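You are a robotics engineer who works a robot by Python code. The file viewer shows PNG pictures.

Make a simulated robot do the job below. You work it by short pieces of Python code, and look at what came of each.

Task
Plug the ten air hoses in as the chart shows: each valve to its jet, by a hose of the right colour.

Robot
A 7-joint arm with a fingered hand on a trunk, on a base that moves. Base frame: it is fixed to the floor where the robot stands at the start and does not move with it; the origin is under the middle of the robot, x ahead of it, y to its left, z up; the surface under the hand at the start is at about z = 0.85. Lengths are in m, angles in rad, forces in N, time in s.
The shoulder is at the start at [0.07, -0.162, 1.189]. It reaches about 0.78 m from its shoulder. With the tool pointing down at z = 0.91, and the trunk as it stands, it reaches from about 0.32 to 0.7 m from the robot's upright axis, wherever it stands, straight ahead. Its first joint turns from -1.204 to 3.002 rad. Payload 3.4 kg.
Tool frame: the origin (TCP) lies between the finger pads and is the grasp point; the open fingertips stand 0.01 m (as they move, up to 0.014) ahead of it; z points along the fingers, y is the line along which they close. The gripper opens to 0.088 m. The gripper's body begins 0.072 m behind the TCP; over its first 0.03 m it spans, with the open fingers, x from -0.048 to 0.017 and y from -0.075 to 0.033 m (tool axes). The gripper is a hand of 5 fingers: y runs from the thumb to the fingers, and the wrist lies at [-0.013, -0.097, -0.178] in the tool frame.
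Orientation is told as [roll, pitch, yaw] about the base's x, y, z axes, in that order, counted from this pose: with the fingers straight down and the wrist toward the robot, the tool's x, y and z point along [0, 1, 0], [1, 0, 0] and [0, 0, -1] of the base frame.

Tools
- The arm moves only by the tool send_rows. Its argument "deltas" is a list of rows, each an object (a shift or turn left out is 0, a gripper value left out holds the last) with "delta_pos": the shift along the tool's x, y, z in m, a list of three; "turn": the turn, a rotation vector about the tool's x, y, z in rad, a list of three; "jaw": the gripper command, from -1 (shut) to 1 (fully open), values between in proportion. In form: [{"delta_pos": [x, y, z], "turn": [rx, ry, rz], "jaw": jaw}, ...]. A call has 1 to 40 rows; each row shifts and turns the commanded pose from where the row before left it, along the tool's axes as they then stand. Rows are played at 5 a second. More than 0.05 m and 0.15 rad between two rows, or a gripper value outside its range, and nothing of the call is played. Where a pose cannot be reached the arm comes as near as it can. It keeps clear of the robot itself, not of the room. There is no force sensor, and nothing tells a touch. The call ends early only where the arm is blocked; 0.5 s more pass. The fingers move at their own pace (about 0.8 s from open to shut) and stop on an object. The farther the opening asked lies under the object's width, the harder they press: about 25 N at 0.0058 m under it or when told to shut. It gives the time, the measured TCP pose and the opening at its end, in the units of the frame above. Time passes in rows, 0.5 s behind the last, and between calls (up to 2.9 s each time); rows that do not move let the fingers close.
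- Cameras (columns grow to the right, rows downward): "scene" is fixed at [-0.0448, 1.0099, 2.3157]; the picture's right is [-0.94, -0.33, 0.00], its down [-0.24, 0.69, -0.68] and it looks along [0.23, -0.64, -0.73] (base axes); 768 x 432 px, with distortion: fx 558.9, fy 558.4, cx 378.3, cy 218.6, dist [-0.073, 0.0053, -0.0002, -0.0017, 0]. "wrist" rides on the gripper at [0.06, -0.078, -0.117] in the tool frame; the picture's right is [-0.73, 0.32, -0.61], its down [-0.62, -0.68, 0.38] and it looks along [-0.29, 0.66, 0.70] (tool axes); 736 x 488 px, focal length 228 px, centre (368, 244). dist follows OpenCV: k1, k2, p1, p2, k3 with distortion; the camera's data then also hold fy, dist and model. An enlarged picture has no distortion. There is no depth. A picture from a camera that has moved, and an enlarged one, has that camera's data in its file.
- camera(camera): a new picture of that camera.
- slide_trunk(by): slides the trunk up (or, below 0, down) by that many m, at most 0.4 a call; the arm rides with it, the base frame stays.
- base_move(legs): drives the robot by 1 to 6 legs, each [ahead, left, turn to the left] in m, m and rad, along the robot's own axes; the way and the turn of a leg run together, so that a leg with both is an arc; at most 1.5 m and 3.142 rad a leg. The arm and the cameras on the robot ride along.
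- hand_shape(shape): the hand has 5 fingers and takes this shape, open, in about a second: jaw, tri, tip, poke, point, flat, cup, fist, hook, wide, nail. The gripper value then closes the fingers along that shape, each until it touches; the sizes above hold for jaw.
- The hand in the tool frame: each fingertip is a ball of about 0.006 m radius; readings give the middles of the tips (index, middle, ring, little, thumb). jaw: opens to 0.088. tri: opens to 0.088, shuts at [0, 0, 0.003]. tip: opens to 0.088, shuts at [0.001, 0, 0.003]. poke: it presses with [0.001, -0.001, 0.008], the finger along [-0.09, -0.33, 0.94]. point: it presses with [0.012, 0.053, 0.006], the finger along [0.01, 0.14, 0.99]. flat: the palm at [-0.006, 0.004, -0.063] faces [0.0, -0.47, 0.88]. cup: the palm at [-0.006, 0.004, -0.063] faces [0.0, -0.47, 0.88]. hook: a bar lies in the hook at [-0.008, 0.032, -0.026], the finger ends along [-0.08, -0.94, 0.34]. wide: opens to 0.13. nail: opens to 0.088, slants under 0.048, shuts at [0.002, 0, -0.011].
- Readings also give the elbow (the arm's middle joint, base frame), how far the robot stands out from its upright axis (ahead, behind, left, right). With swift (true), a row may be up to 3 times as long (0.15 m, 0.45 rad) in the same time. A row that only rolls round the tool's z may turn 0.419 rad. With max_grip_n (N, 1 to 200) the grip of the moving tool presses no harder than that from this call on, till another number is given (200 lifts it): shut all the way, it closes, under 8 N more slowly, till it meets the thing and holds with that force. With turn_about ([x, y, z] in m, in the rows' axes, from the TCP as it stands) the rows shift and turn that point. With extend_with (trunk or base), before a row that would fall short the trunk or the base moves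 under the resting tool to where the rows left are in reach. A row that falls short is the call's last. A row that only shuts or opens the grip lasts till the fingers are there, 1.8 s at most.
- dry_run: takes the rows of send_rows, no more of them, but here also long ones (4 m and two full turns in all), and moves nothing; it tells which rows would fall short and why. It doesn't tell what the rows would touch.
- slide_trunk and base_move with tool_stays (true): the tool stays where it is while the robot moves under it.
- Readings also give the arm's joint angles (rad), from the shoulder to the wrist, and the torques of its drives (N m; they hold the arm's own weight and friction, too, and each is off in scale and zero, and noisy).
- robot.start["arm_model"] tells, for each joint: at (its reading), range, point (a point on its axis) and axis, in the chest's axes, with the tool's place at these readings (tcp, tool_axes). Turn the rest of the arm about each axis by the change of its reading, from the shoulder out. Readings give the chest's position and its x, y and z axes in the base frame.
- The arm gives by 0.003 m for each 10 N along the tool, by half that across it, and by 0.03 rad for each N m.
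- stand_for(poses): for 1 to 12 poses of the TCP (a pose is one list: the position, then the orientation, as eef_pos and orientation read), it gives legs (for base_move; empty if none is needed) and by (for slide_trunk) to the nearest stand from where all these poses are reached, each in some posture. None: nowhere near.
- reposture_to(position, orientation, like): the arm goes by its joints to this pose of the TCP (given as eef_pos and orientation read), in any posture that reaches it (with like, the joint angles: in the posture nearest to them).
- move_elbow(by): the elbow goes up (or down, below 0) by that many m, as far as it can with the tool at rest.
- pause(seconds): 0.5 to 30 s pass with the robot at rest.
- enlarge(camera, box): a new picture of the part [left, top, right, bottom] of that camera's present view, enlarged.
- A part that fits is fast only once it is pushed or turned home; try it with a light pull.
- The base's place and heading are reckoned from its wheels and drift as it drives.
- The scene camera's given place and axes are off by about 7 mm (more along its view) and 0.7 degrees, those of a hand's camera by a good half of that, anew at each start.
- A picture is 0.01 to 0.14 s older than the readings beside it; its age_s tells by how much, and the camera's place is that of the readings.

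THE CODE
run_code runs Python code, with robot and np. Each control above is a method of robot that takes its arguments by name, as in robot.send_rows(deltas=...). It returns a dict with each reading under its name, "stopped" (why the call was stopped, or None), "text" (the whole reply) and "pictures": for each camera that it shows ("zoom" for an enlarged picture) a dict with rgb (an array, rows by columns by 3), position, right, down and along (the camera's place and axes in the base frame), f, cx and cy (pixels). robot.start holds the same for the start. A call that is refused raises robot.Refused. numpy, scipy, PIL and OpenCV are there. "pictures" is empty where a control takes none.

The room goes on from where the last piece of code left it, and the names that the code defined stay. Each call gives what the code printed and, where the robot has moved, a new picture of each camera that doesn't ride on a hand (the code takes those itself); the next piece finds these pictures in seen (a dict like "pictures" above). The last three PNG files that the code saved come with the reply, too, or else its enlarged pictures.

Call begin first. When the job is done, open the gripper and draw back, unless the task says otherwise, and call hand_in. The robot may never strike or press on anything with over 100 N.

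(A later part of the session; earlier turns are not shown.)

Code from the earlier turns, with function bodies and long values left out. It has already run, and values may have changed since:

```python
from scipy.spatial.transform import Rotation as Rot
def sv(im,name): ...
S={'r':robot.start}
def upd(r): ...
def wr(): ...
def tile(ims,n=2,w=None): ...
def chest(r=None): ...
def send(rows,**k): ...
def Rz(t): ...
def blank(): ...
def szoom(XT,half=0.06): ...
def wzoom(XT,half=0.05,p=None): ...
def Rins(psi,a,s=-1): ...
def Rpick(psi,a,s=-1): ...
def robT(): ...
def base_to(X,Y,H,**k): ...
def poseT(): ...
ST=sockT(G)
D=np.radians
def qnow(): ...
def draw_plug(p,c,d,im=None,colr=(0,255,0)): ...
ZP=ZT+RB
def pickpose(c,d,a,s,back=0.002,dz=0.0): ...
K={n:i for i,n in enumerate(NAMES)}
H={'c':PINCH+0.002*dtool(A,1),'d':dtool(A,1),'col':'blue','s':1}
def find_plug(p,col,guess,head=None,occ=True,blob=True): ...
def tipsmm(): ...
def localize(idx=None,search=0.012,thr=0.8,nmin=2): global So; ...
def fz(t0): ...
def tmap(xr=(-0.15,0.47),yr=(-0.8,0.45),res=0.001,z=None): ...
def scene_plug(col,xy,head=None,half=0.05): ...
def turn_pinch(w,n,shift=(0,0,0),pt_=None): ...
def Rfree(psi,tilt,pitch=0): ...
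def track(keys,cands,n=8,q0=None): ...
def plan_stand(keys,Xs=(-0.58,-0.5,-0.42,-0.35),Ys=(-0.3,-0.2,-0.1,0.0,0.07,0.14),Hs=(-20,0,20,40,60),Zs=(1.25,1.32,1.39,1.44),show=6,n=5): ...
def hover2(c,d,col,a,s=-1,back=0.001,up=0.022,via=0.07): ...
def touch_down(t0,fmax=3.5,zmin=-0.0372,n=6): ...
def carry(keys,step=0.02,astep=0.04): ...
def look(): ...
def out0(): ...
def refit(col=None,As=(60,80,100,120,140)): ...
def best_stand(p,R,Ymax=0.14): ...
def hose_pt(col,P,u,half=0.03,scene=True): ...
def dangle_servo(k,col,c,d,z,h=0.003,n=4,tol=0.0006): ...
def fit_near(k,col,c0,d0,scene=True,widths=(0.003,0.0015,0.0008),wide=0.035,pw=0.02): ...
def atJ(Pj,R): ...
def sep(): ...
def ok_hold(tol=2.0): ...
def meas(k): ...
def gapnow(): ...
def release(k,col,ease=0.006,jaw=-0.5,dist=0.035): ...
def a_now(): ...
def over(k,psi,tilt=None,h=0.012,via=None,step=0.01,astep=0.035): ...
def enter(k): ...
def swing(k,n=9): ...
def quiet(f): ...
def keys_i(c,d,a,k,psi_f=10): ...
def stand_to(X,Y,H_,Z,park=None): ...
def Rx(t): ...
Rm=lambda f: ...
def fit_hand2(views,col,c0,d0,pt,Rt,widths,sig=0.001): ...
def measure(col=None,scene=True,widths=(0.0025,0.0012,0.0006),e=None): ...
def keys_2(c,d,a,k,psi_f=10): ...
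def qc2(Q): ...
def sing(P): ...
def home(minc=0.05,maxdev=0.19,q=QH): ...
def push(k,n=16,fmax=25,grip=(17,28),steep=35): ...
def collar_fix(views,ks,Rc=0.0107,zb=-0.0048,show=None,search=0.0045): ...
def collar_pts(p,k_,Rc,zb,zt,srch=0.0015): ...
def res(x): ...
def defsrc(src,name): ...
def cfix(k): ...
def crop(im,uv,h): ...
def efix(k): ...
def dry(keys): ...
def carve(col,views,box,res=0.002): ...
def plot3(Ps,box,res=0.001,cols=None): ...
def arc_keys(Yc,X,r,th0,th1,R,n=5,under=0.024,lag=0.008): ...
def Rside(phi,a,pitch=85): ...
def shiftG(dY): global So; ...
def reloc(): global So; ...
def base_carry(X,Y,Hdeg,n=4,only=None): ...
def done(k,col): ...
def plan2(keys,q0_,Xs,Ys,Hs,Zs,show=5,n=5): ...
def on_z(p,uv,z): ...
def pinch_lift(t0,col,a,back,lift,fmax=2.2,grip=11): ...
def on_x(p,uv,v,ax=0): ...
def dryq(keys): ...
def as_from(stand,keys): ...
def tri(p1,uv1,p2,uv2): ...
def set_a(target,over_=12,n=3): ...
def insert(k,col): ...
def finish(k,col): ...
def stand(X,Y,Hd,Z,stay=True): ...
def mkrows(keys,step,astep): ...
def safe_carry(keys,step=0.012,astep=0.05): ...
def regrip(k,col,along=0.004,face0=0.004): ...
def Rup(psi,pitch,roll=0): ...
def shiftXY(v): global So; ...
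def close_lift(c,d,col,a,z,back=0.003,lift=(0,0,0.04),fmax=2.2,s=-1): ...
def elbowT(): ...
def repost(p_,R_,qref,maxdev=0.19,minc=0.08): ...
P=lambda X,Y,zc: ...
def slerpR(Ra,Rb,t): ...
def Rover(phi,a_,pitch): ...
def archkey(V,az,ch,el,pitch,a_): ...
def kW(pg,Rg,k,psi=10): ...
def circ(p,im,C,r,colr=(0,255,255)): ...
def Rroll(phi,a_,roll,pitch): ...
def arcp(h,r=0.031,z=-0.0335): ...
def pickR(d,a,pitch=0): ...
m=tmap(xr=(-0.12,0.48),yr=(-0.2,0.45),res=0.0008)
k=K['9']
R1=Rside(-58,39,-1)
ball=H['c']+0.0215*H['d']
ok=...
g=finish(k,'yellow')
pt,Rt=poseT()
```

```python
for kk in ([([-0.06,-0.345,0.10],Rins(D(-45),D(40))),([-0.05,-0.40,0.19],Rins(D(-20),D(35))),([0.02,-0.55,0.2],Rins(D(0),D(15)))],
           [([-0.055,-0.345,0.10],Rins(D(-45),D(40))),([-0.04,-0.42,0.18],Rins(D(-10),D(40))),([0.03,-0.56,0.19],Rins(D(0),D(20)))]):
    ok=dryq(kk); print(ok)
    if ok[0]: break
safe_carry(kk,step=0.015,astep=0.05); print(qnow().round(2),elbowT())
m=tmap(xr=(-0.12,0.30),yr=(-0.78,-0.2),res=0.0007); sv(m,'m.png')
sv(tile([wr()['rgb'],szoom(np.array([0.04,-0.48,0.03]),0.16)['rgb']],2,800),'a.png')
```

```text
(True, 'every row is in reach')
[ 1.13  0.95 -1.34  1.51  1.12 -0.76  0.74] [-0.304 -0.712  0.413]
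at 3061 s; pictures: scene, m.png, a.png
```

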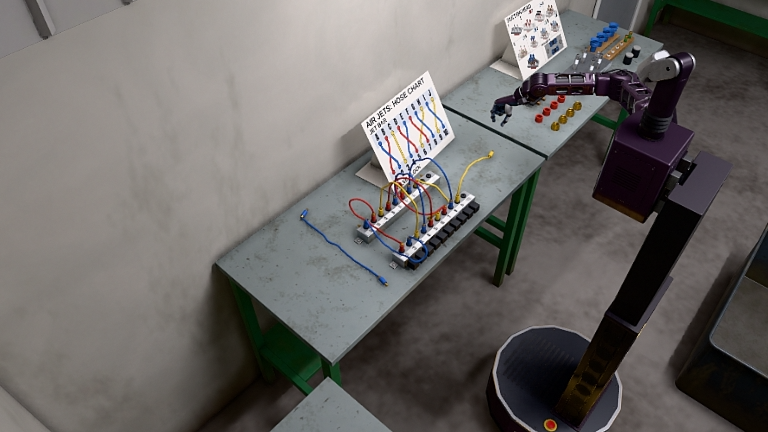

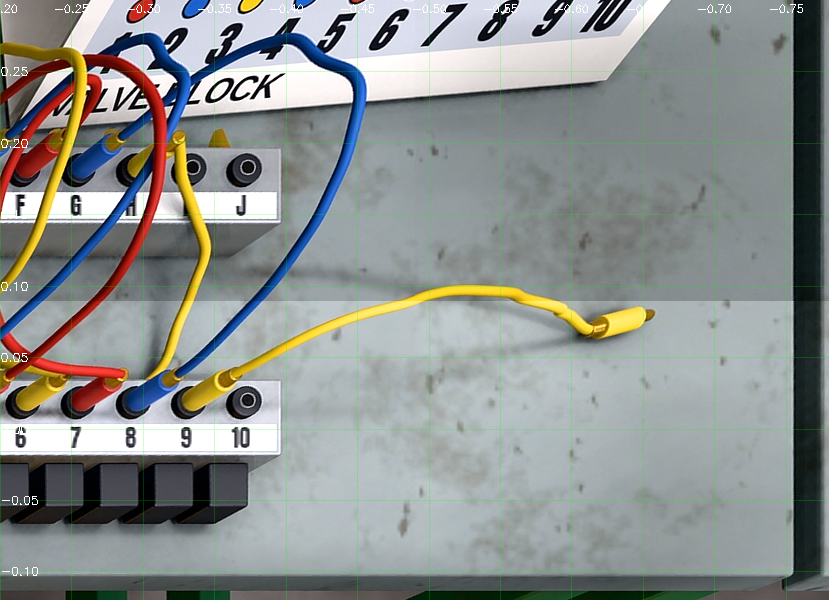

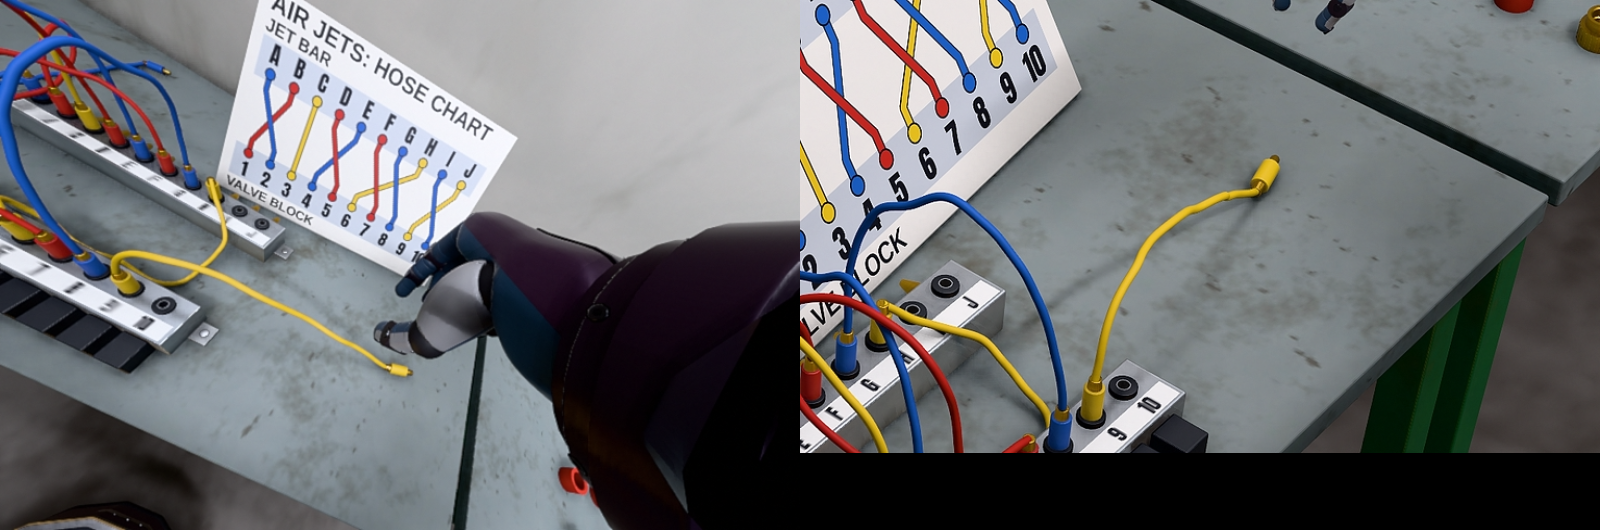

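```python
c0_=np.array([0.074,-0.636,ZP]); d0_=np.array([np.cos(D(-72)),np.sin(D(-72)),0]); pg,Rg=pickpose(c0_,d0_,D(80),-1)
keys=[(pg+[0,0,0.07],Rg),(pg,Rg),([0.14,-0.55,0.0],Rpick(D(0),D(80))),([0.165,-0.48,-0.035],Rpick(D(-35),D(80)))]
c_,Q_=plan2(keys,qnow(),(-0.5,-0.44,-0.38),(-0.48,-0.42,-0.36,-0.3),(-15,0,15),(1.3,1.35,1.39))
stand(c_[0],c_[1],np.degrees(c_[2]),c_[3])
p=localize(search=0.015)
send([{'jaw':-0.45}],max_grip_n=11)
c,d,hs=scene_plug('yellow',c0_[:2],D(-72))
c,d,z=hover2(c,d,'yellow',D(80),back=0.001)
sv(tile([draw_plug(z,c,d),wr()['rgb']],2,700),'a.png')
```

```text
[-0.44 -0.3 ] 15 1.39 score 1.35 worst 0.90 [ 0.51  1.29 -1.31  1.44  0.36 -0.26  0.99] [ 0.68  0.42 -0.93  0.7   0.13 -1.03  1.39]
[-0.38 -0.3 ] 0 1.39 score 1.51 worst 1.10 [ 0.65  1.14 -1.38  1.58  0.42 -0.42  0.76] [ 0.68  0.27 -1.12  0.88  0.08 -1.15  1.44]
[-0.44 -0.36] 15 1.39 score 1.74 worst 1.25 [ 0.6   1.24 -1.38  1.57  0.24 -0.46  1.13] [ 0.77  0.3  -1.13  0.61  0.22 -1.06  1.5 ]
[-0.44 -0.3 ] 0 1.35 score 1.85 worst 1.43 [ 0.89  1.08 -1.47  1.47  0.77 -0.46  0.47] [ 0.92  0.16 -1.35  0.56  0.36 -1.02  1.38]
[-0.38 -0.3 ] -15 1.35 score 1.91 worst 1.47 [ 0.93  0.89 -1.5   1.57  0.69 -0.57  0.43] [ 0.92  0.02 -1.55  0.75  0.34 -1.13  1.46]
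base [-0.4526 -0.3037  0.259 ] None
chest 1.391 [ 0.83  1.66 -1.38  2.11  0.73 -0.51  1.3 ] [ 0.022 -0.543  0.2  ]
localized ['10', 'I', 'J'] res 0.01 shift [ 1.5 -0.9  0.9] turn [-0.4  1.  -6.6]
scene plug [ 0.0739 -0.6314 -0.0381] [ 0.25  -0.968  0.   ] 0.2
plug [ 0.0734 -0.6306 -0.0381] [ 0.254 -0.967  0.   ] 0.15 q [ 0.51  1.13 -1.35  1.26  0.16 -0.27  1.21]
at 3070 s; pictures: scene, a.png
```

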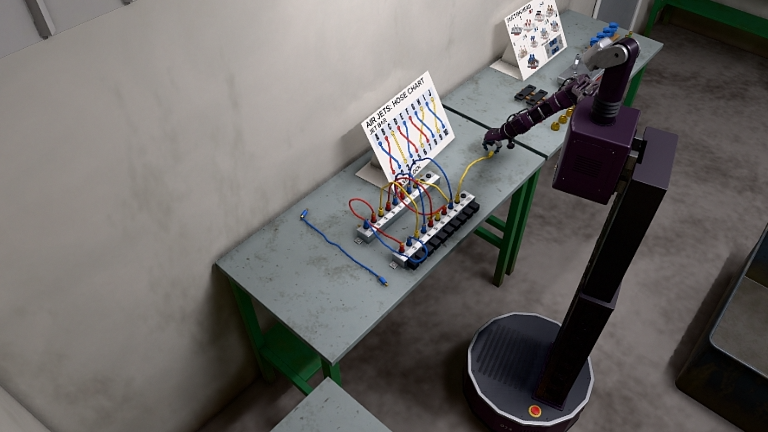

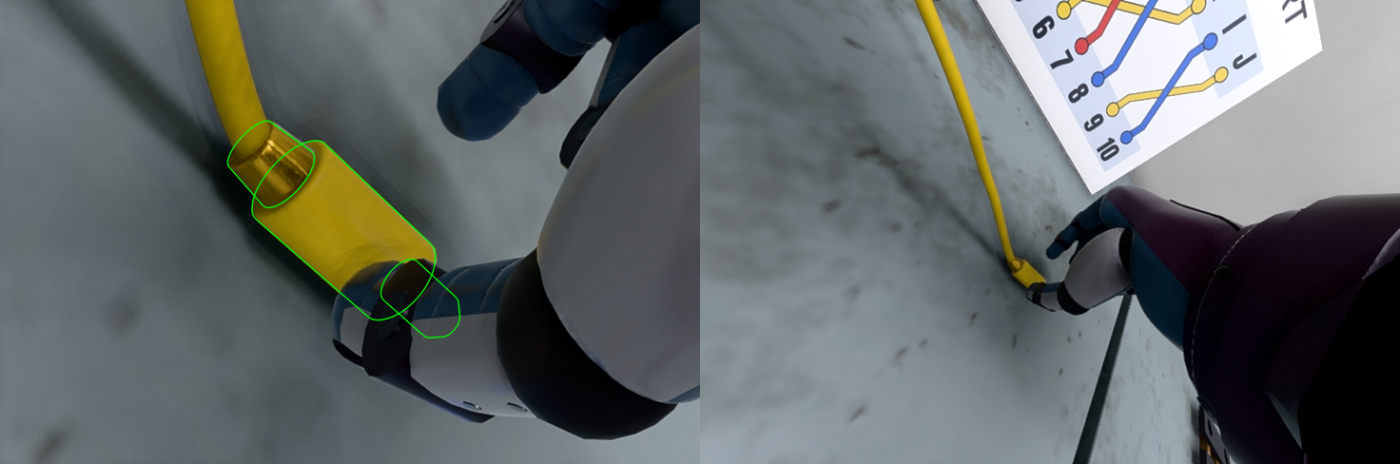

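```python
close_lift(c,d,'yellow',D(80),z,back=0.001,lift=(0.004,0.003,0.02),fmax=2.6)
Rl=Rpick(D(15),D(a_now())); pl=np.array([0.18,-0.53,ZP+0.001])-Rl@H['c']
kk=[([0.135,-0.59,-0.015],Rpick(D(15),D(80))),(pl+[0,0,0.015],Rl),(pl,Rl)]
safe_carry(kk,step=0.007,astep=0.04)
send([{'jaw':-0.55},{}],max_grip_n=11); pt,Rt=poseT(); safe_carry([(pt+[0,-0.005,0.03],None),(pt+[-0.04,-0.05,0.12],None)],step=0.01)
upd(robot.pause(seconds=2))
sv(tile([wr()['rgb'],szoom(np.array([0.08,-0.44,0.03]),0.16)['rgb']],2,800),'a.png')
```

```text
z -0.0323 fz -0.4
 z -0.0340 fz 0.2
 z -0.0340 fz 2.1
 z -0.0341 fz 5.2
 eased 3.3
[[1.2, 9.8, 4.7], [-6.9, -3.2, -46.5], [-1.0, -13.0, 1.5]]
plug [ 0.0753 -0.6292 -0.0164] [ 0.27 -0.96 -0.01] err 0.11 | tool [ 0.8 -1.9  2.5] [-0.98  0.01  0.19] a 79 out 0.1 along -0.6 sh [0. 0. 0.] 
(np.float64(2.6), np.float64(1.3))
at 3091 s; pictures: scene, a.png
```

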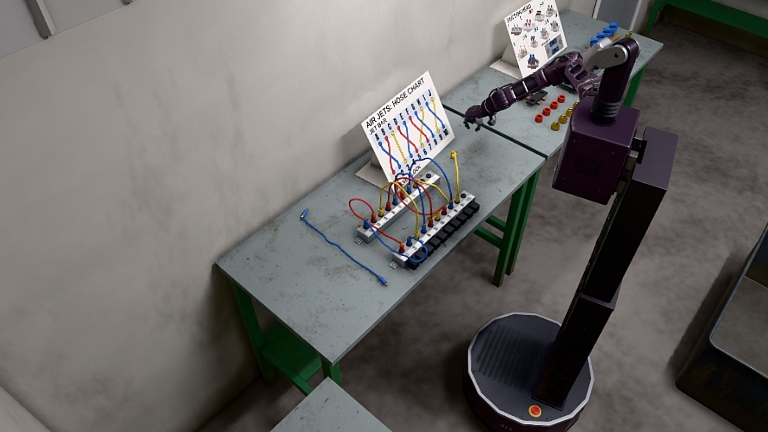

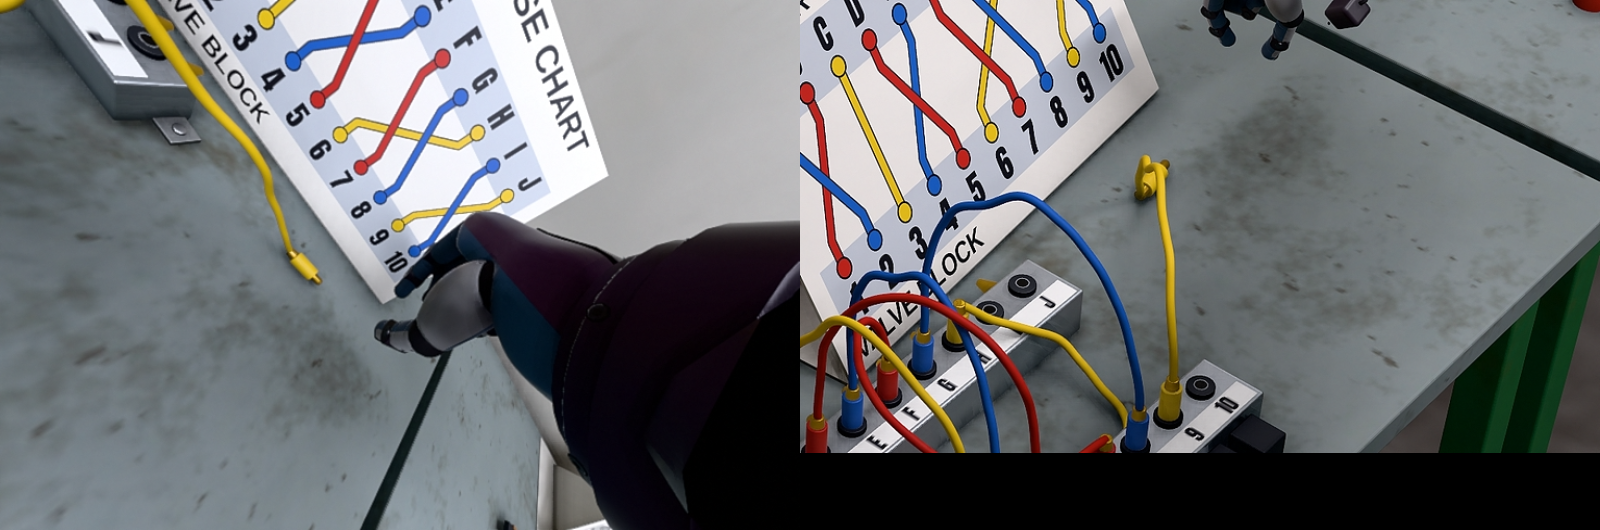

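```python
safe_carry([([0.08,-0.50,0.27],Rup(-10,5))],step=0.02,astep=0.06)
upd(robot.slide_trunk(by=float(1.45-chest()[0][2]))); print(poseT()[0].round(3),qnow().round(2),elbowT())
m=tmap(xr=(-0.12,0.48),yr=(-0.05,0.3),res=0.0007); sv(m,'m.png')
cs,ds,hs=scene_plug('blue',(-0.015,0.105),D(168))
pg,Rg=pickpose(cs,ds,D(84),-1)
keysB=[(pg+[0,0,0.08],Rg),(pg,Rg),(pg+[0,0.02,0.03],Rg),([0.0,0.2,0.0],Rroll(165,84,-30,95)),([0.02,0.28,0.04],Rside(-22,76,92)),([0.12,0.26,0.22],Rside(-25,72,100))]
c_,q_=plan_stand(keysB,Xs=(-0.62,-0.56,-0.5,-0.44,-0.38),Ys=(-0.1,0.0,0.07,0.14),Hs=(-15,0,15,30,45),Zs=(1.25,1.32,1.39,1.45),show=8)
sv(draw_plug(hs,cs,ds),'a.png')
```

```text
[ 0.08  -0.501  0.326] [ 1.44  1.38 -1.65  2.18  0.7  -1.25  1.43] [-0.182 -0.701  0.539]
scene plug [-0.0176  0.1132 -0.0381] [-0.98   0.197  0.   ] 0.24
here [40. 40. 40. 40. 40.]
[-0.5   0.14] 45 1.45 score 2.91 worst 2.05 [ 1.13  0.8  -2.21  1.24 -1.53  1.23 -0.1 ] [ 0.32  1.07 -0.59  1.2  -0.85  0.79 -1.31]
[-0.44  0.07] 45 1.45 score 3.16 worst 2.17 [ 1.19  0.62 -2.29  1.34 -1.46  1.21  0.12] [ 1.37  1.1  -2.25  1.5  -2.47 -0.37  0.83]
[-0.38  0.  ] 45 1.45 score 3.55 worst 2.34 [ 1.21  0.4  -2.32  1.33 -1.35  1.2   0.27] [ 0.62  1.01 -1.15  1.67 -1.62  0.26 -0.33]
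[-0.38  0.14] 30 1.45 score 3.68 worst 2.56 [ 1.17  0.51 -2.29  1.55 -1.66  1.27  0.29] [ 1.43  0.97 -2.33  1.69 -2.34 -0.3   0.6 ]
[-0.44  0.14] 45 1.45 score 3.75 worst 2.69 [ 1.14  0.83 -2.24  1.49 -1.63  1.2   0.14] [ 1.39  1.26 -2.32  1.53 -2.57 -0.48  0.84]
[-0.38  0.07] 30 1.45 score 3.91 worst 2.73 [ 1.19  0.3  -2.29  1.36 -1.5   1.29  0.24] [ 1.43  0.77 -2.32  1.62 -1.99 -0.25  0.37]
[-0.44  0.  ] 45 1.39 score 4.18 worst 3.03 [ 1.4   0.49 -2.38  1.37 -1.25  1.28  0.14] [ 0.7   1.03 -0.99  1.57 -1.36  0.49 -0.55]
[-0.38  0.14] 45 1.45 score 4.18 worst 2.78 [ 1.1   0.82 -2.25  1.69 -1.73  1.19  0.38] [ 0.99  1.38 -1.86  1.79 -2.62 -0.26  0.74]
at 3095 s; pictures: scene, m.png, a.png
```

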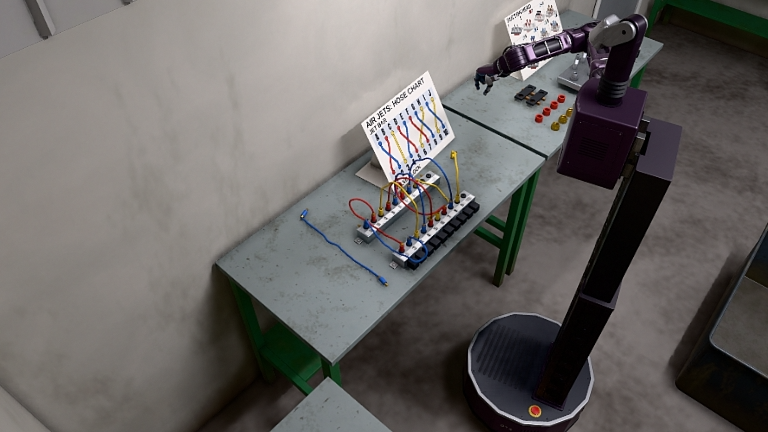

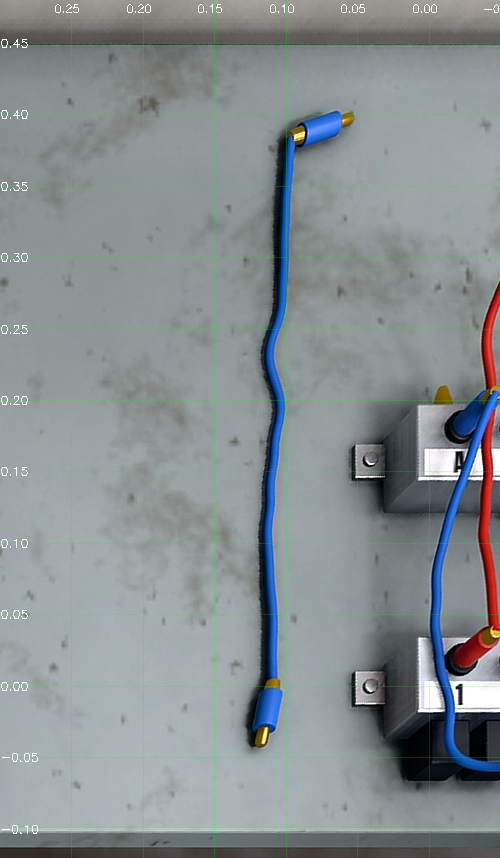

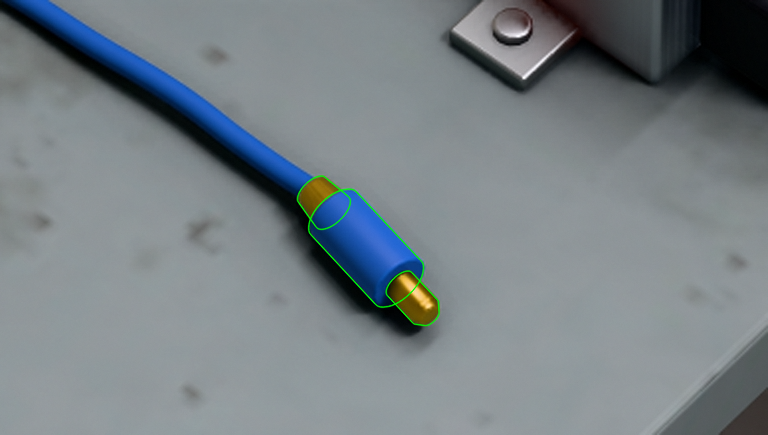

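```python
for hh,aa in ((169,88),(180,86),(205,82)):
    dd=np.array([np.cos(D(hh)),np.sin(D(hh)),0]); cc=np.array([0.004,0.109,ZP])+0.022*dd; pg,Rg=pickpose(cc,dd,D(aa),-1)
    keysB=[(pg+[0,0,0.06],Rg),(pg,Rg),(pg+[0,0.02,0.025],Rg),([0.0,0.2,0.0],Rroll(172,84,-35,95)),([0.02,0.28,0.04],Rside(-18,76,92)),([0.12,0.26,0.22],Rside(-22,72,100))]
    print(hh)
    for q0_ in ([1.1,0.5,-2.1,1.3,1.2,-1.3,2.6],[0.4,0.3,-0.8,1.3,0.2,-1.3,2.4]):
        plan2(keysB,q0_,(-0.56,-0.5,-0.44,-0.38),(0.0,0.07,0.14),(0,15,30,45,60),(1.39,1.45),show=2)
blank()
```

```text
169
[-0.56  0.14] 60 1.45 score 4.86 worst 3.15 [ 0.86  1.01 -1.97  1.    1.62 -1.14  2.88] [ 0.16  1.04 -0.07  0.67  2.21 -1.2   1.61]
[-0.56  0.14] 45 1.39 score 7.35 worst 5.55 [ 1.13  0.87 -2.    1.16  1.47 -1.4   2.94] [ 0.65  1.01 -0.62  0.87  2.17 -1.12  1.84]
[-0.56  0.14] 45 1.39 score 22.77 worst 20.00 [ 0.99  0.9  -1.73  1.16  1.32 -1.41  2.92] [ 0.65  1.01 -0.61  0.87  2.17 -1.12  1.84]
[-0.5   0.14] 30 1.45 score 22.81 worst 20.00 [ 0.89  0.5  -1.69  0.99  1.15 -1.41  2.95] [ 0.75  0.74 -0.87  0.96  2.1  -0.97  1.84]
180
[-0.56  0.14] 60 1.45 score 4.20 worst 2.67 [ 0.89  1.03 -2.03  1.08  1.52 -1.1   2.81] [ 0.16  1.05 -0.09  0.67  2.23 -1.19  1.6 ]
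[-0.56  0.14] 45 1.39 score 5.89 worst 4.32 [ 1.15  0.89 -2.04  1.24  1.38 -1.37  2.84] [ 0.66  1.01 -0.63  0.87  2.18 -1.12  1.83]
[-0.5   0.14] 30 1.45 score 22.56 worst 20.00 [ 0.89  0.53 -1.7   1.07  1.06 -1.41  2.83] [ 0.74  0.74 -0.85  0.96  2.09 -0.97  1.84]
[-0.56  0.14] 45 1.39 score 22.61 worst 20.00 [ 0.97  0.93 -1.7   1.24  1.21 -1.41  2.8 ] [ 0.67  1.02 -0.65  0.87  2.2  -1.11  1.83]
205
[-0.56  0.14] 60 1.45 score 3.96 worst 2.64 [ 0.95  1.06 -2.18  1.24  1.25 -1.01  2.68] [ 0.16  1.04 -0.08  0.67  2.21 -1.19  1.61]
[-0.56  0.14] 45 1.39 score 4.11 worst 2.84 [ 1.21  0.93 -2.16  1.4   1.17 -1.29  2.63] [ 0.67  1.02 -0.66  0.87  2.21 -1.11  1.83]
[-0.5   0.14] 30 1.45 score 22.29 worst 20.00 [ 0.81  0.61 -1.61  1.24  0.76 -1.41  2.52] [ 0.75  0.74 -0.87  0.96  2.1  -0.97  1.84]
[-0.5   0.07] 45 1.45 score 22.30 worst 20.00 [ 0.79  0.72 -1.61  1.26  0.91 -1.41  2.66] [ 0.47  0.87 -0.54  1.1   2.   -0.88  1.97]
at 3095 s; pictures: n.png
```

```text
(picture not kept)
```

```python
base_to(-0.55,0.13,D(58)); print(poseT()[0].round(3),qnow().round(2),elbowT())
pg,Rg=pickpose(cs,ds,D(88),-1)
kk=[([-0.02,0.24,0.16],Rpick(D(-30),D(90))),(pg+[0,0.03,0.08],Rpick(D(-85),D(90))),(pg+[0,0.0,0.05],Rg),(pg,Rg)]
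print(dryq(kk))
r=robT(); sc,w,QS=track([poseT()]+kk,[np.r_[r,1.45]],5,q0=qnow()); print(sc,w); print(QS[::5,0].round(2)); blank()
```

```text
base [-0.5464  0.1239  1.0435] None
[-0.029  0.358  0.327] [ 1.44  1.38 -1.65  2.18  0.7  -1.25  1.43] [-0.073  0.029  0.537]
(True, 'every row is in reach')
[26.7333] [20.]
[[ 1.44  1.38 -1.65  2.16  0.7  -1.23  1.42]
 [ 1.49  1.13 -2.31  1.89  0.82 -1.37  2.67]
 [ 0.88  1.   -1.93  1.15  1.43 -1.2   2.98]]
at 3100 s; pictures: scene, n.png
```

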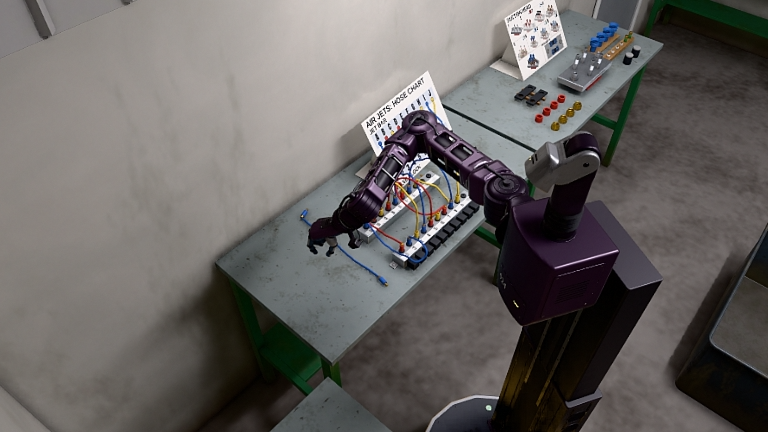

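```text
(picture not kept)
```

```python
safe_carry(kk[:2],step=0.02,astep=0.06); print(qnow().round(2),elbowT())
z=wzoom(cs,0.06); c,d,e=find_plug(z,'blue',cs,D(168)); print(c,d,e,c-cs)
sv(tile([draw_plug(z,c,d),wr()['rgb']],2,700),'a.png')
```

```text
[ 0.91  1.05 -1.89  1.3   1.27 -1.27  3.01] [-0.086  0.093  0.439]
[-0.0166  0.1219 -0.0381] [-0.9823  0.1874  0.    ] 0.22915380705486524 [0.001  0.0087 0.    ]
at 3107 s; pictures: scene, a.png
```

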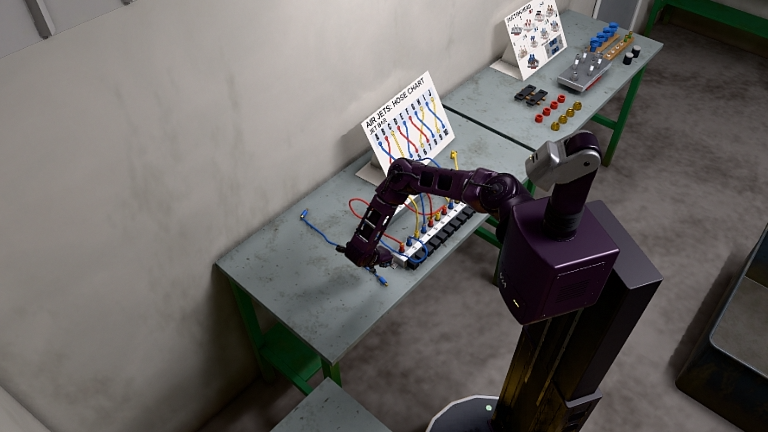

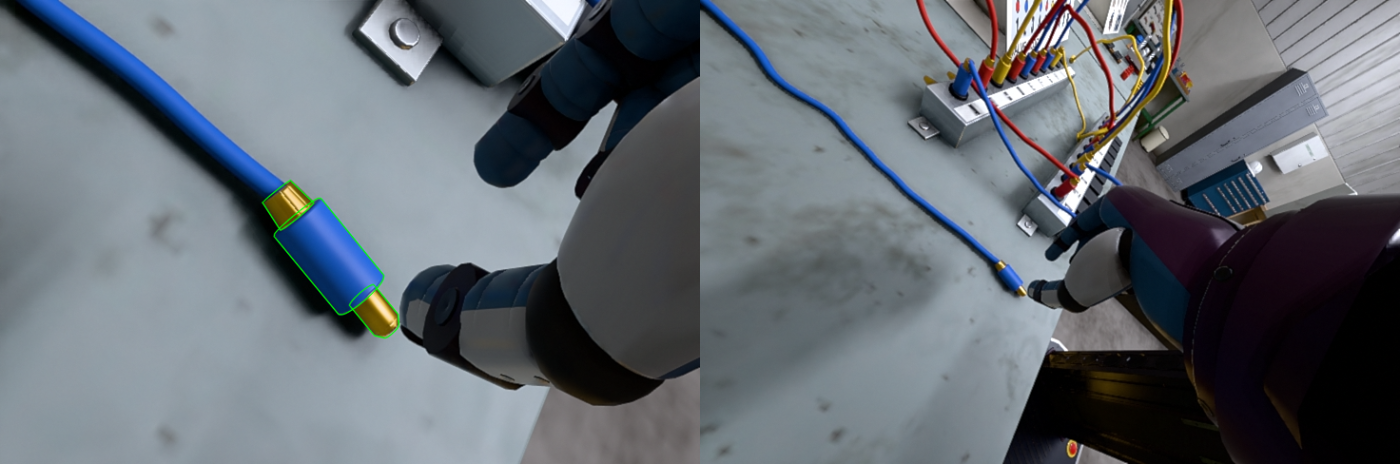

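```python
shiftXY(c-cs); c=cs.copy(); col='blue'; k=K['10']
dr=Rz(D(7))@d
c,d,z=hover2(c,dr,'blue',D(84),via=0)
dr=Rz(D(5))@d; pg,Rg=pickpose(c,dr,D(84),-1,0.002); print(dryq([(pg,Rg),(pg+[0,0.01,0.03],Rg)]))
close_lift(c,dr,'blue',D(84),z,back=0.002,lift=(0,0.012,0.025),fmax=2.8)
print(a_now(),qnow().round(2))
sv(tile([H['ims'][0],wr()['rgb']],2,800),'a.png')
```

```text
plug [-0.0193  0.1124 -0.0381] [-0.982  0.187  0.   ] 0.16 q [ 0.72  0.86 -1.79  0.81  1.52 -1.18  2.73]
(True, 'every row is in reach')
 z -0.0346 fz -1.1
 z -0.0352 fz 1.4
 z -0.0353 fz 6.3
 eased 4.8
[[1.4, 9.8, 3.7], [-7.2, -2.3, -39.5], [-1.6, -15.1, 2.9]]
plug [-0.0176  0.1265 -0.0112] [-0.99  0.11  0.07] err 0.21 | tool [-0.3 -1.4  2.2] [-1.   -0.    0.03] a 88 out -0.4 along 0.6 sh [0. 0. 0.] 
(np.float64(1.6), np.float64(1.6))
88.07481964947071 [ 0.73  0.84 -1.76  0.8   1.53 -1.23  2.75]
at 3115 s; pictures: scene, a.png
```

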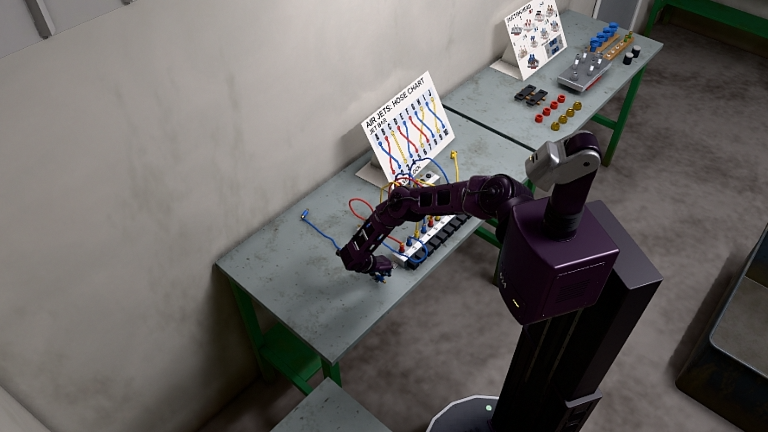

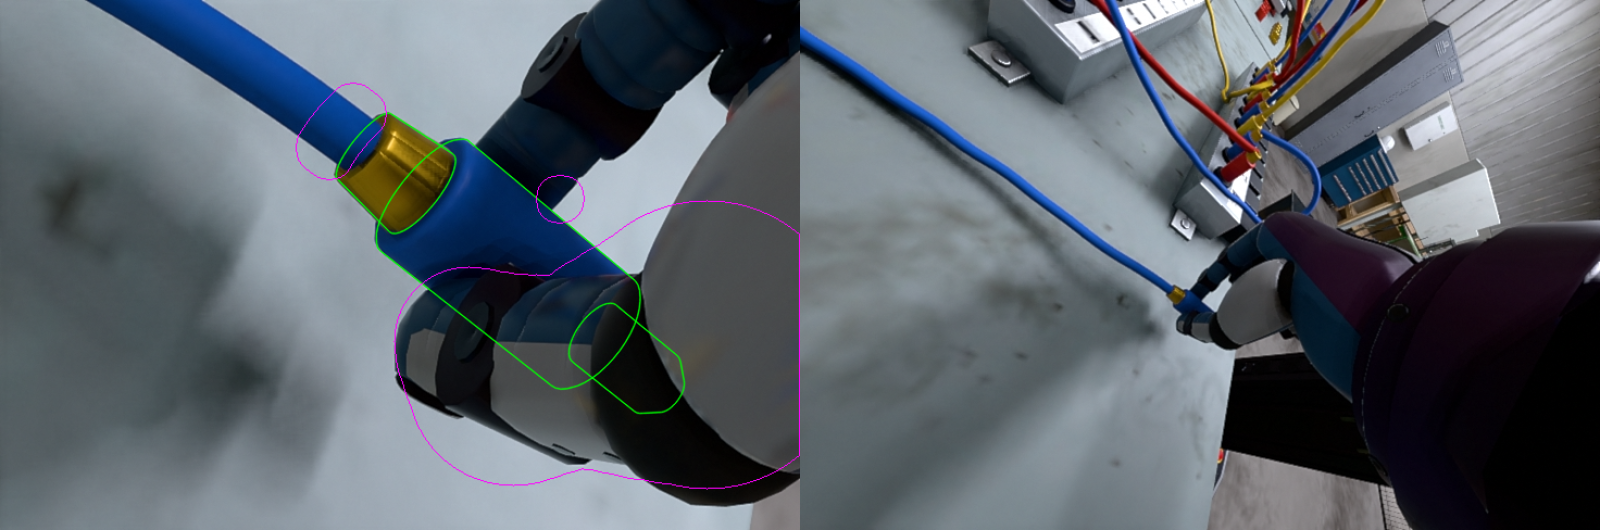

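```python
send([{'jaw':-1}],max_grip_n=15)
kk=[([-0.005,0.2,0.0],Rroll(170,88,-30,95)),([0.02,0.27,0.04],Rside(-20,80,92)),([0.06,0.26,0.13],Rside(-22,76,92))]
print(dryq(kk)); safe_carry(kk,step=0.008,astep=0.04); print(qnow().round(2),elbowT())
look(); print(out0(),a_now())
pt,Rt=poseT()
sv(tile([H['ims'][0],wr()['rgb'],szoom(np.array([0.2,0.2,0.03]),0.2)['rgb'],szoom(pt,0.06)['rgb']],2,800),'a.png')
```

```text
(True, 'every row is in reach')
[-0.18  1.   -0.2   1.12  2.42 -0.6   1.49] [-0.155 -0.034  0.379]
plug [0.0593 0.2602 0.1319] [-0.98  0.18  0.09] err 0.20 | tool [-1.6 -1.6  2.4] [-1.   -0.06  0.04] a 88 out -0.2 along 2.0 sh [0. 0. 0.] 
(np.float64(2.0), np.float64(3.1)) 87.54640086019793
at 3129 s; pictures: scene, a.png
```

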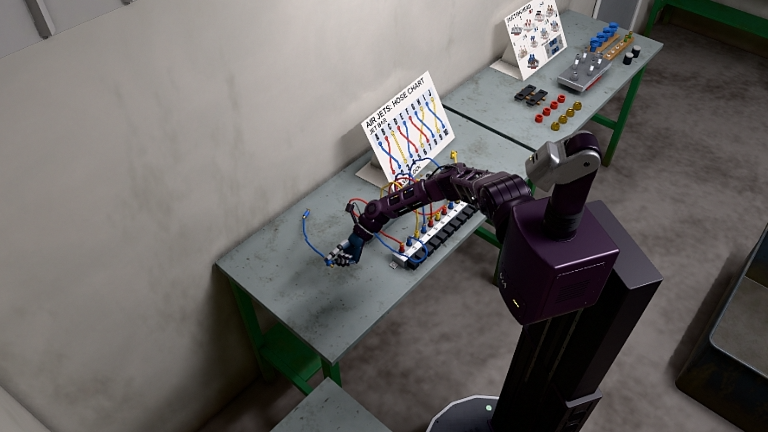

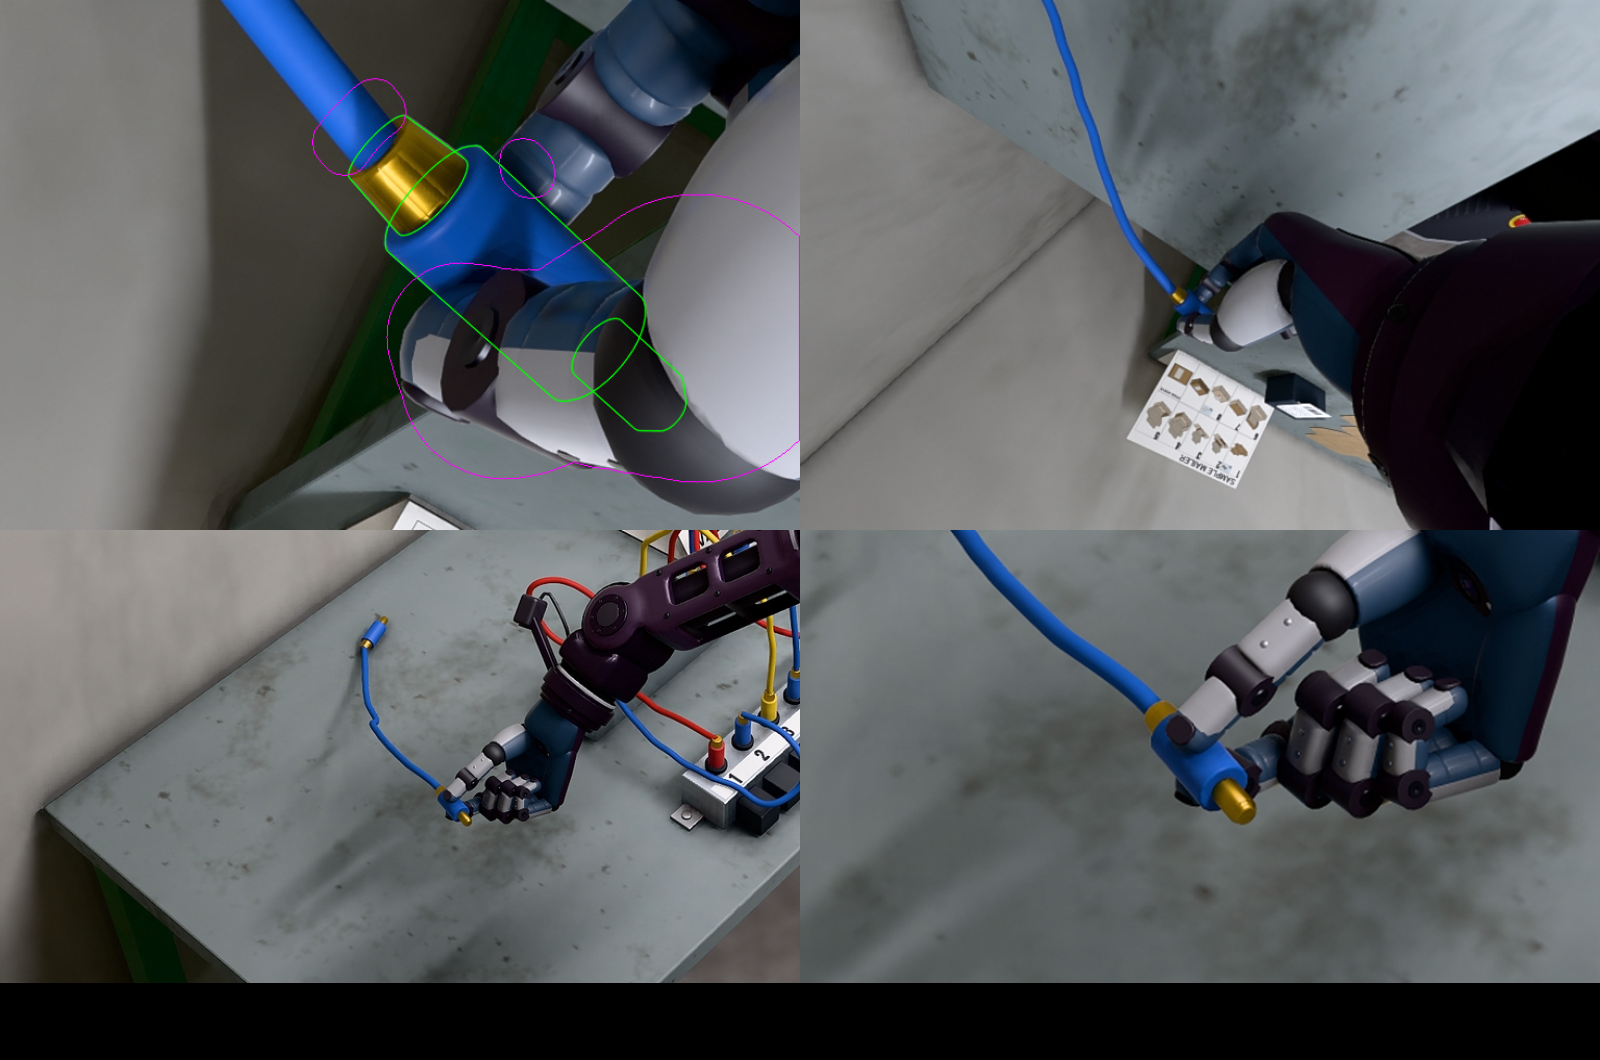

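```python
kk=[([0.05,0.27,0.13],Rside(-8,66,92))]
print(dryq(kk)); safe_carry(kk,step=0.008,astep=0.03); look(); print(out0(),a_now(),qnow().round(2))
if a_now()>66:
    kk=[([0.045,0.275,0.13],Rside(-8+min(14,a_now()-60),66,92))]
    print(dryq(kk)); safe_carry(kk,step=0.008,astep=0.03); look(); print(out0(),a_now(),qnow().round(2))
pt,Rt=poseT()
sv(tile([H['ims'][0],szoom(np.array([0.2,0.2,0.03]),0.2)['rgb']],2,800),'a.png')
```

```text
(True, 'every row is in reach')
plug [0.0478 0.272  0.1303] [-0.99 -0.13  0.04] err 0.24 | tool [-2.3 -1.7  3.2] [-0.99 -0.01  0.14] a 82 out 0.4 along 2.7 sh [0. 0. 0.] 
(np.float64(2.6), np.float64(4.2)) 81.70436968212562 [ 0.28  0.9  -0.38  0.56  2.24 -1.22  1.18]
(False, 'would fall short: row 1 (row 1: joint 6 at its end (1 is at the shoulder); short by 0.005 m and 0.175 rad; the last pose is in reach with the trunk mo')
plug [0.0399 0.2762 0.1365] [-0.99 -0.08  0.06] err 0.30 | tool [-2.  -1.6  3.9] [-0.95 -0.02  0.31] a 72 out 0.6 along 2.6 sh [0. 0. 0.] 
(np.float64(2.4), np.float64(4.4)) 71.6549016521354 [ 0.56  0.88 -0.99  0.26  2.63 -1.38  0.98]
at 3139 s; pictures: scene, a.png
```

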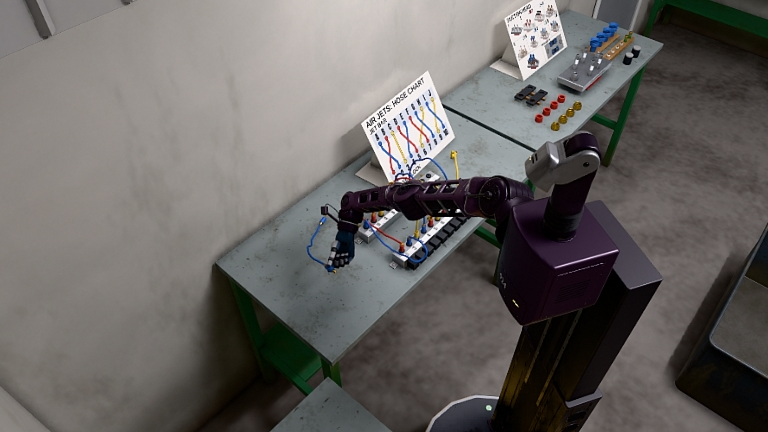

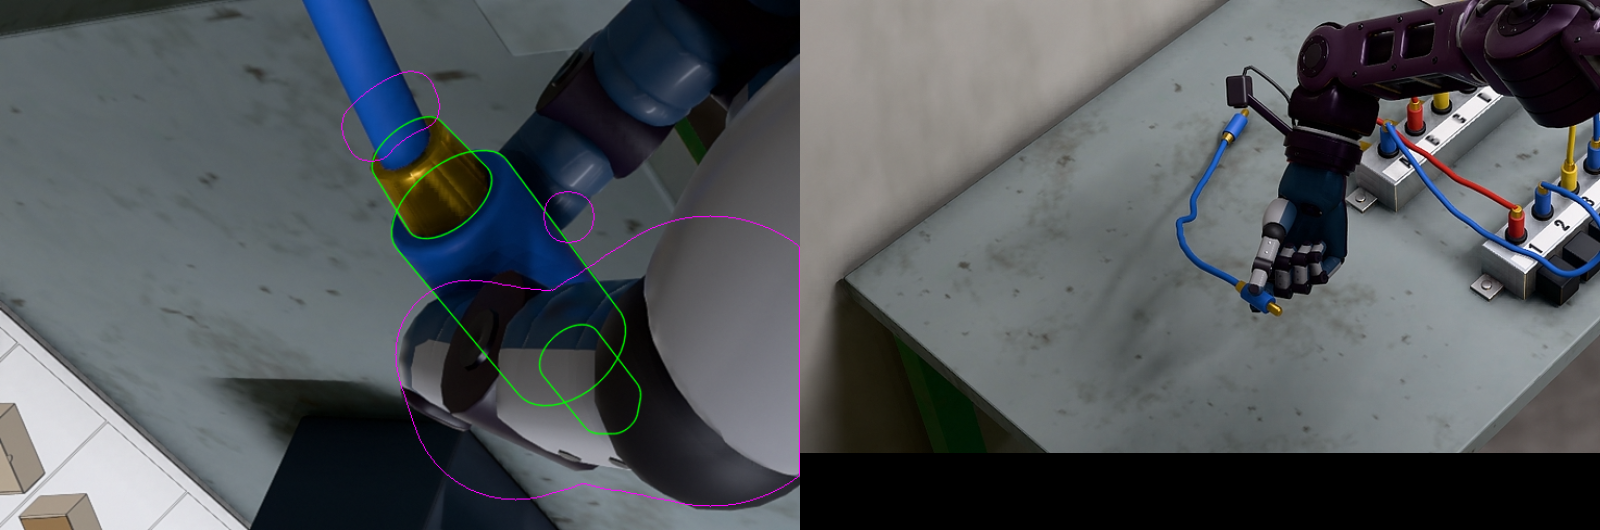

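```python
kk=[([0.04,0.29,0.22],Rside(-14,72,96)),([0.06,0.31,0.36],Rside(-16,72,100)),([0.08,0.31,0.46],Rside(-12,72,100))]
print(dryq(kk)); safe_carry(kk,step=0.01,astep=0.04); print(qnow().round(2),sep())
stand(-0.44,0.10,35,1.45)
kk=[([0.11,0.28,0.61],Rside(-11,70,100))]
print(dryq(kk)); safe_carry(kk,step=0.012,astep=0.04); print(qnow().round(2),elbowT())
upd(robot.pause(seconds=3)); look(); print(out0(),a_now())
pt,Rt=poseT(); sv(tile([H['ims'][0],szoom(pt+[0.08,-0.02,-0.2],0.3)['rgb']],2,800),'a.png')
```

```text
(True, 'every row is in reach')
[-0.64  1.5   0.68  1.42  2.39 -1.08  2.18] 0.021010711553871752
base [-0.446   0.1048  0.5985] None
chest 1.447 [-1.09  2.13  0.9   1.75  2.71 -0.58  2.16] [0.079 0.306 0.461]
(True, 'every row is in reach')
[-0.84  2.2   0.96  1.42  2.8  -1.06  2.25] [-0.03  -0.094  0.672]
plug [0.108  0.282  0.6128] [-0.89  0.38  0.23] err 0.37 | tool [-2.7 -0.6  5.1] [-0.85 -0.06  0.53] a 58 out 0.6 along 4.0 sh [0. 0. 0.] 
(np.float64(1.1), np.float64(4.7)) 58.028079963293266
at 3166 s; pictures: scene, a.png
```

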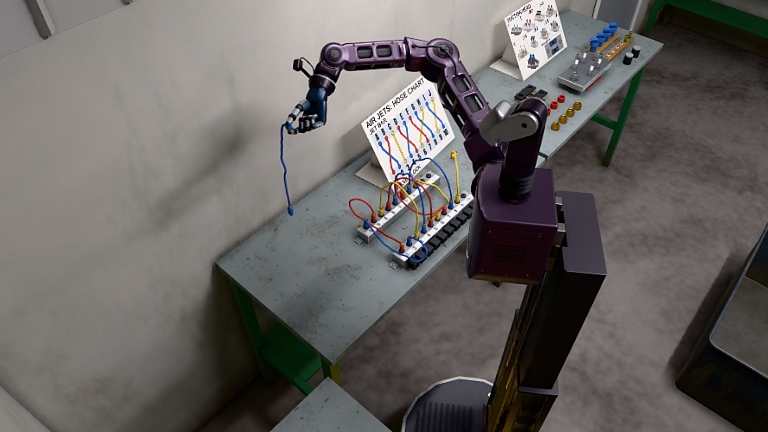

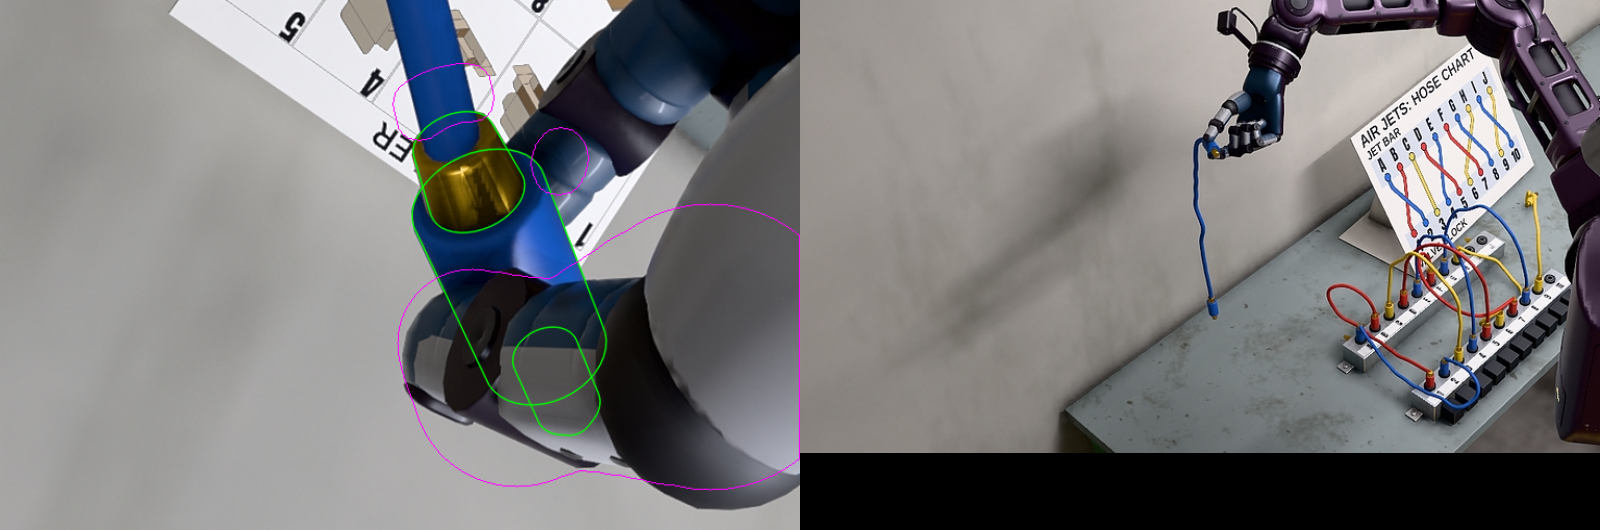

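```python
r=upd(robot.move_elbow(by=-0.1)); print(r['stopped'],qnow().round(2),elbowT(),poseT()[0].round(3))
kk=[([0.14,0.28,0.635],Rside(-11,70,100))]
ok=dryq(kk); print(ok)
if ok[0]: safe_carry(kk,step=0.01,astep=0.04)
print(qnow().round(2),elbowT(),sep()); blank()
```

```text
None [-1.15  2.13  1.44  1.43  2.49 -1.15  2.45] [-0.015 -0.098  0.626] [0.11  0.279 0.611]
(True, 'every row is in reach')
[-1.07  2.23  1.35  1.21  2.59 -1.24  2.36] [-0.009 -0.073  0.647] 0.020022487357968292
at 3172 s; pictures: scene, n.png
```

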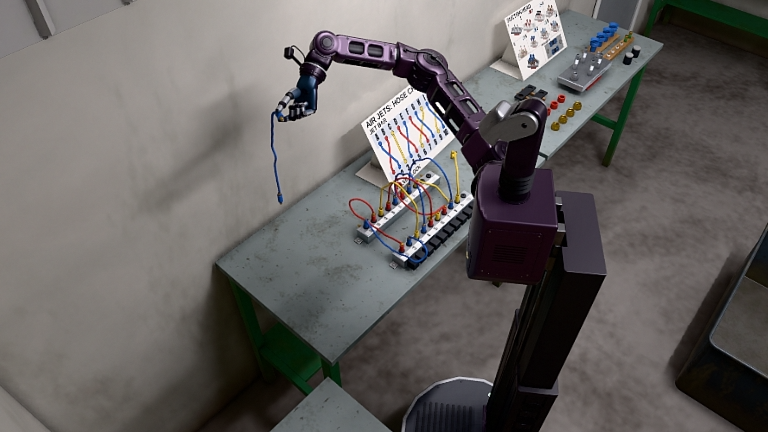

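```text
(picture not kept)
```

```python
look(); print(out0(),a_now(),tipsmm())
keys10=[([0.0,-0.56,0.635],Rside(-46,70,100)),([0.0,-0.58,0.45],Rside(-55,62,100)),([0.0,-0.60,0.35],Rside(-62,58,100)),([0.0,-0.50,0.22],Rside(-68,56,95)),([0.0,-0.39,0.12],Rside(-70,55,80)),([0.0,-0.35,0.08],Rside(-70,54,45)),(ST[k]+[0,0,0.045],Rside(-70,50,10)),(ST[k]+[0,0,0.02],Rins(D(-70),D(40)))]
for st in ([-0.57,-0.37,0,1.45],[-0.57,-0.37,0,1.39],[-0.6,-0.4,D(-10),1.39]):
    sc,w,QS=track(keys10,[np.array(st,float)],5,q0=qnow()); print(st,sc,w); print(QS[::5,0].round(2))
sv(H['ims'][0],'a.png')
```

```text
plug [0.1353 0.2841 0.6355] [-0.91  0.38  0.2 ] err 0.40 | tool [-3.4 -0.7  4.9] [-0.85 -0.03  0.52] a 59 out 0.2 along 4.4 sh [0. 0. 0.] 
(np.float64(0.8), np.float64(5.3)) 58.78229002005865 [[0.7, 8.6, 2.7], [-6.3, -2.1, -50.1], [-0.2, -11.4, 3.0]]
[-0.57, -0.37, 0, 1.45] [40.] [20.]
[[-1.06  2.17  1.35  1.26  2.58 -1.24  2.37]
 [-1.15  2.08  0.9   1.42  2.86 -0.83  1.73]
 [-1.15  2.05  1.07  1.74  2.86 -0.23  1.39]
 [-1.15  2.57  0.44  1.73  2.69  0.74  2.08]
 [-1.15  2.57  0.79  2.06  2.86  1.41  0.46]]
[-0.57, -0.37, 0, 1.39] [40.] [20.]
[[-0.97  2.26  1.37  1.09  2.6  -1.38  2.42]
 [-1.15  2.06  0.97  1.42  2.83 -0.91  1.92]
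 [-1.15  2.11  0.93  1.68  2.86 -0.33  1.58]
 [-1.15  2.57  0.46  1.77  2.78  0.61  2.02]
 [-1.15  2.57  0.85  2.13  2.86  1.41  0.36]]
[-0.6, -0.4, np.float64(-0.17453292519943295), 1.39] [40.] [20.]
[[-1.11  2.57  1.46  0.75  2.65 -1.41  2.33]
 [-1.15  2.44  1.07  1.22  2.86 -0.9   1.9 ]
 [-1.15  2.47  1.01  1.53  2.86 -0.31  1.69]
 [-1.15  2.57  0.61  1.71  2.86  0.6   1.87]
 [-1.15  2.57  0.98  2.1   2.86  1.41  0.18]]
at 3175 s; pictures: a.png
```

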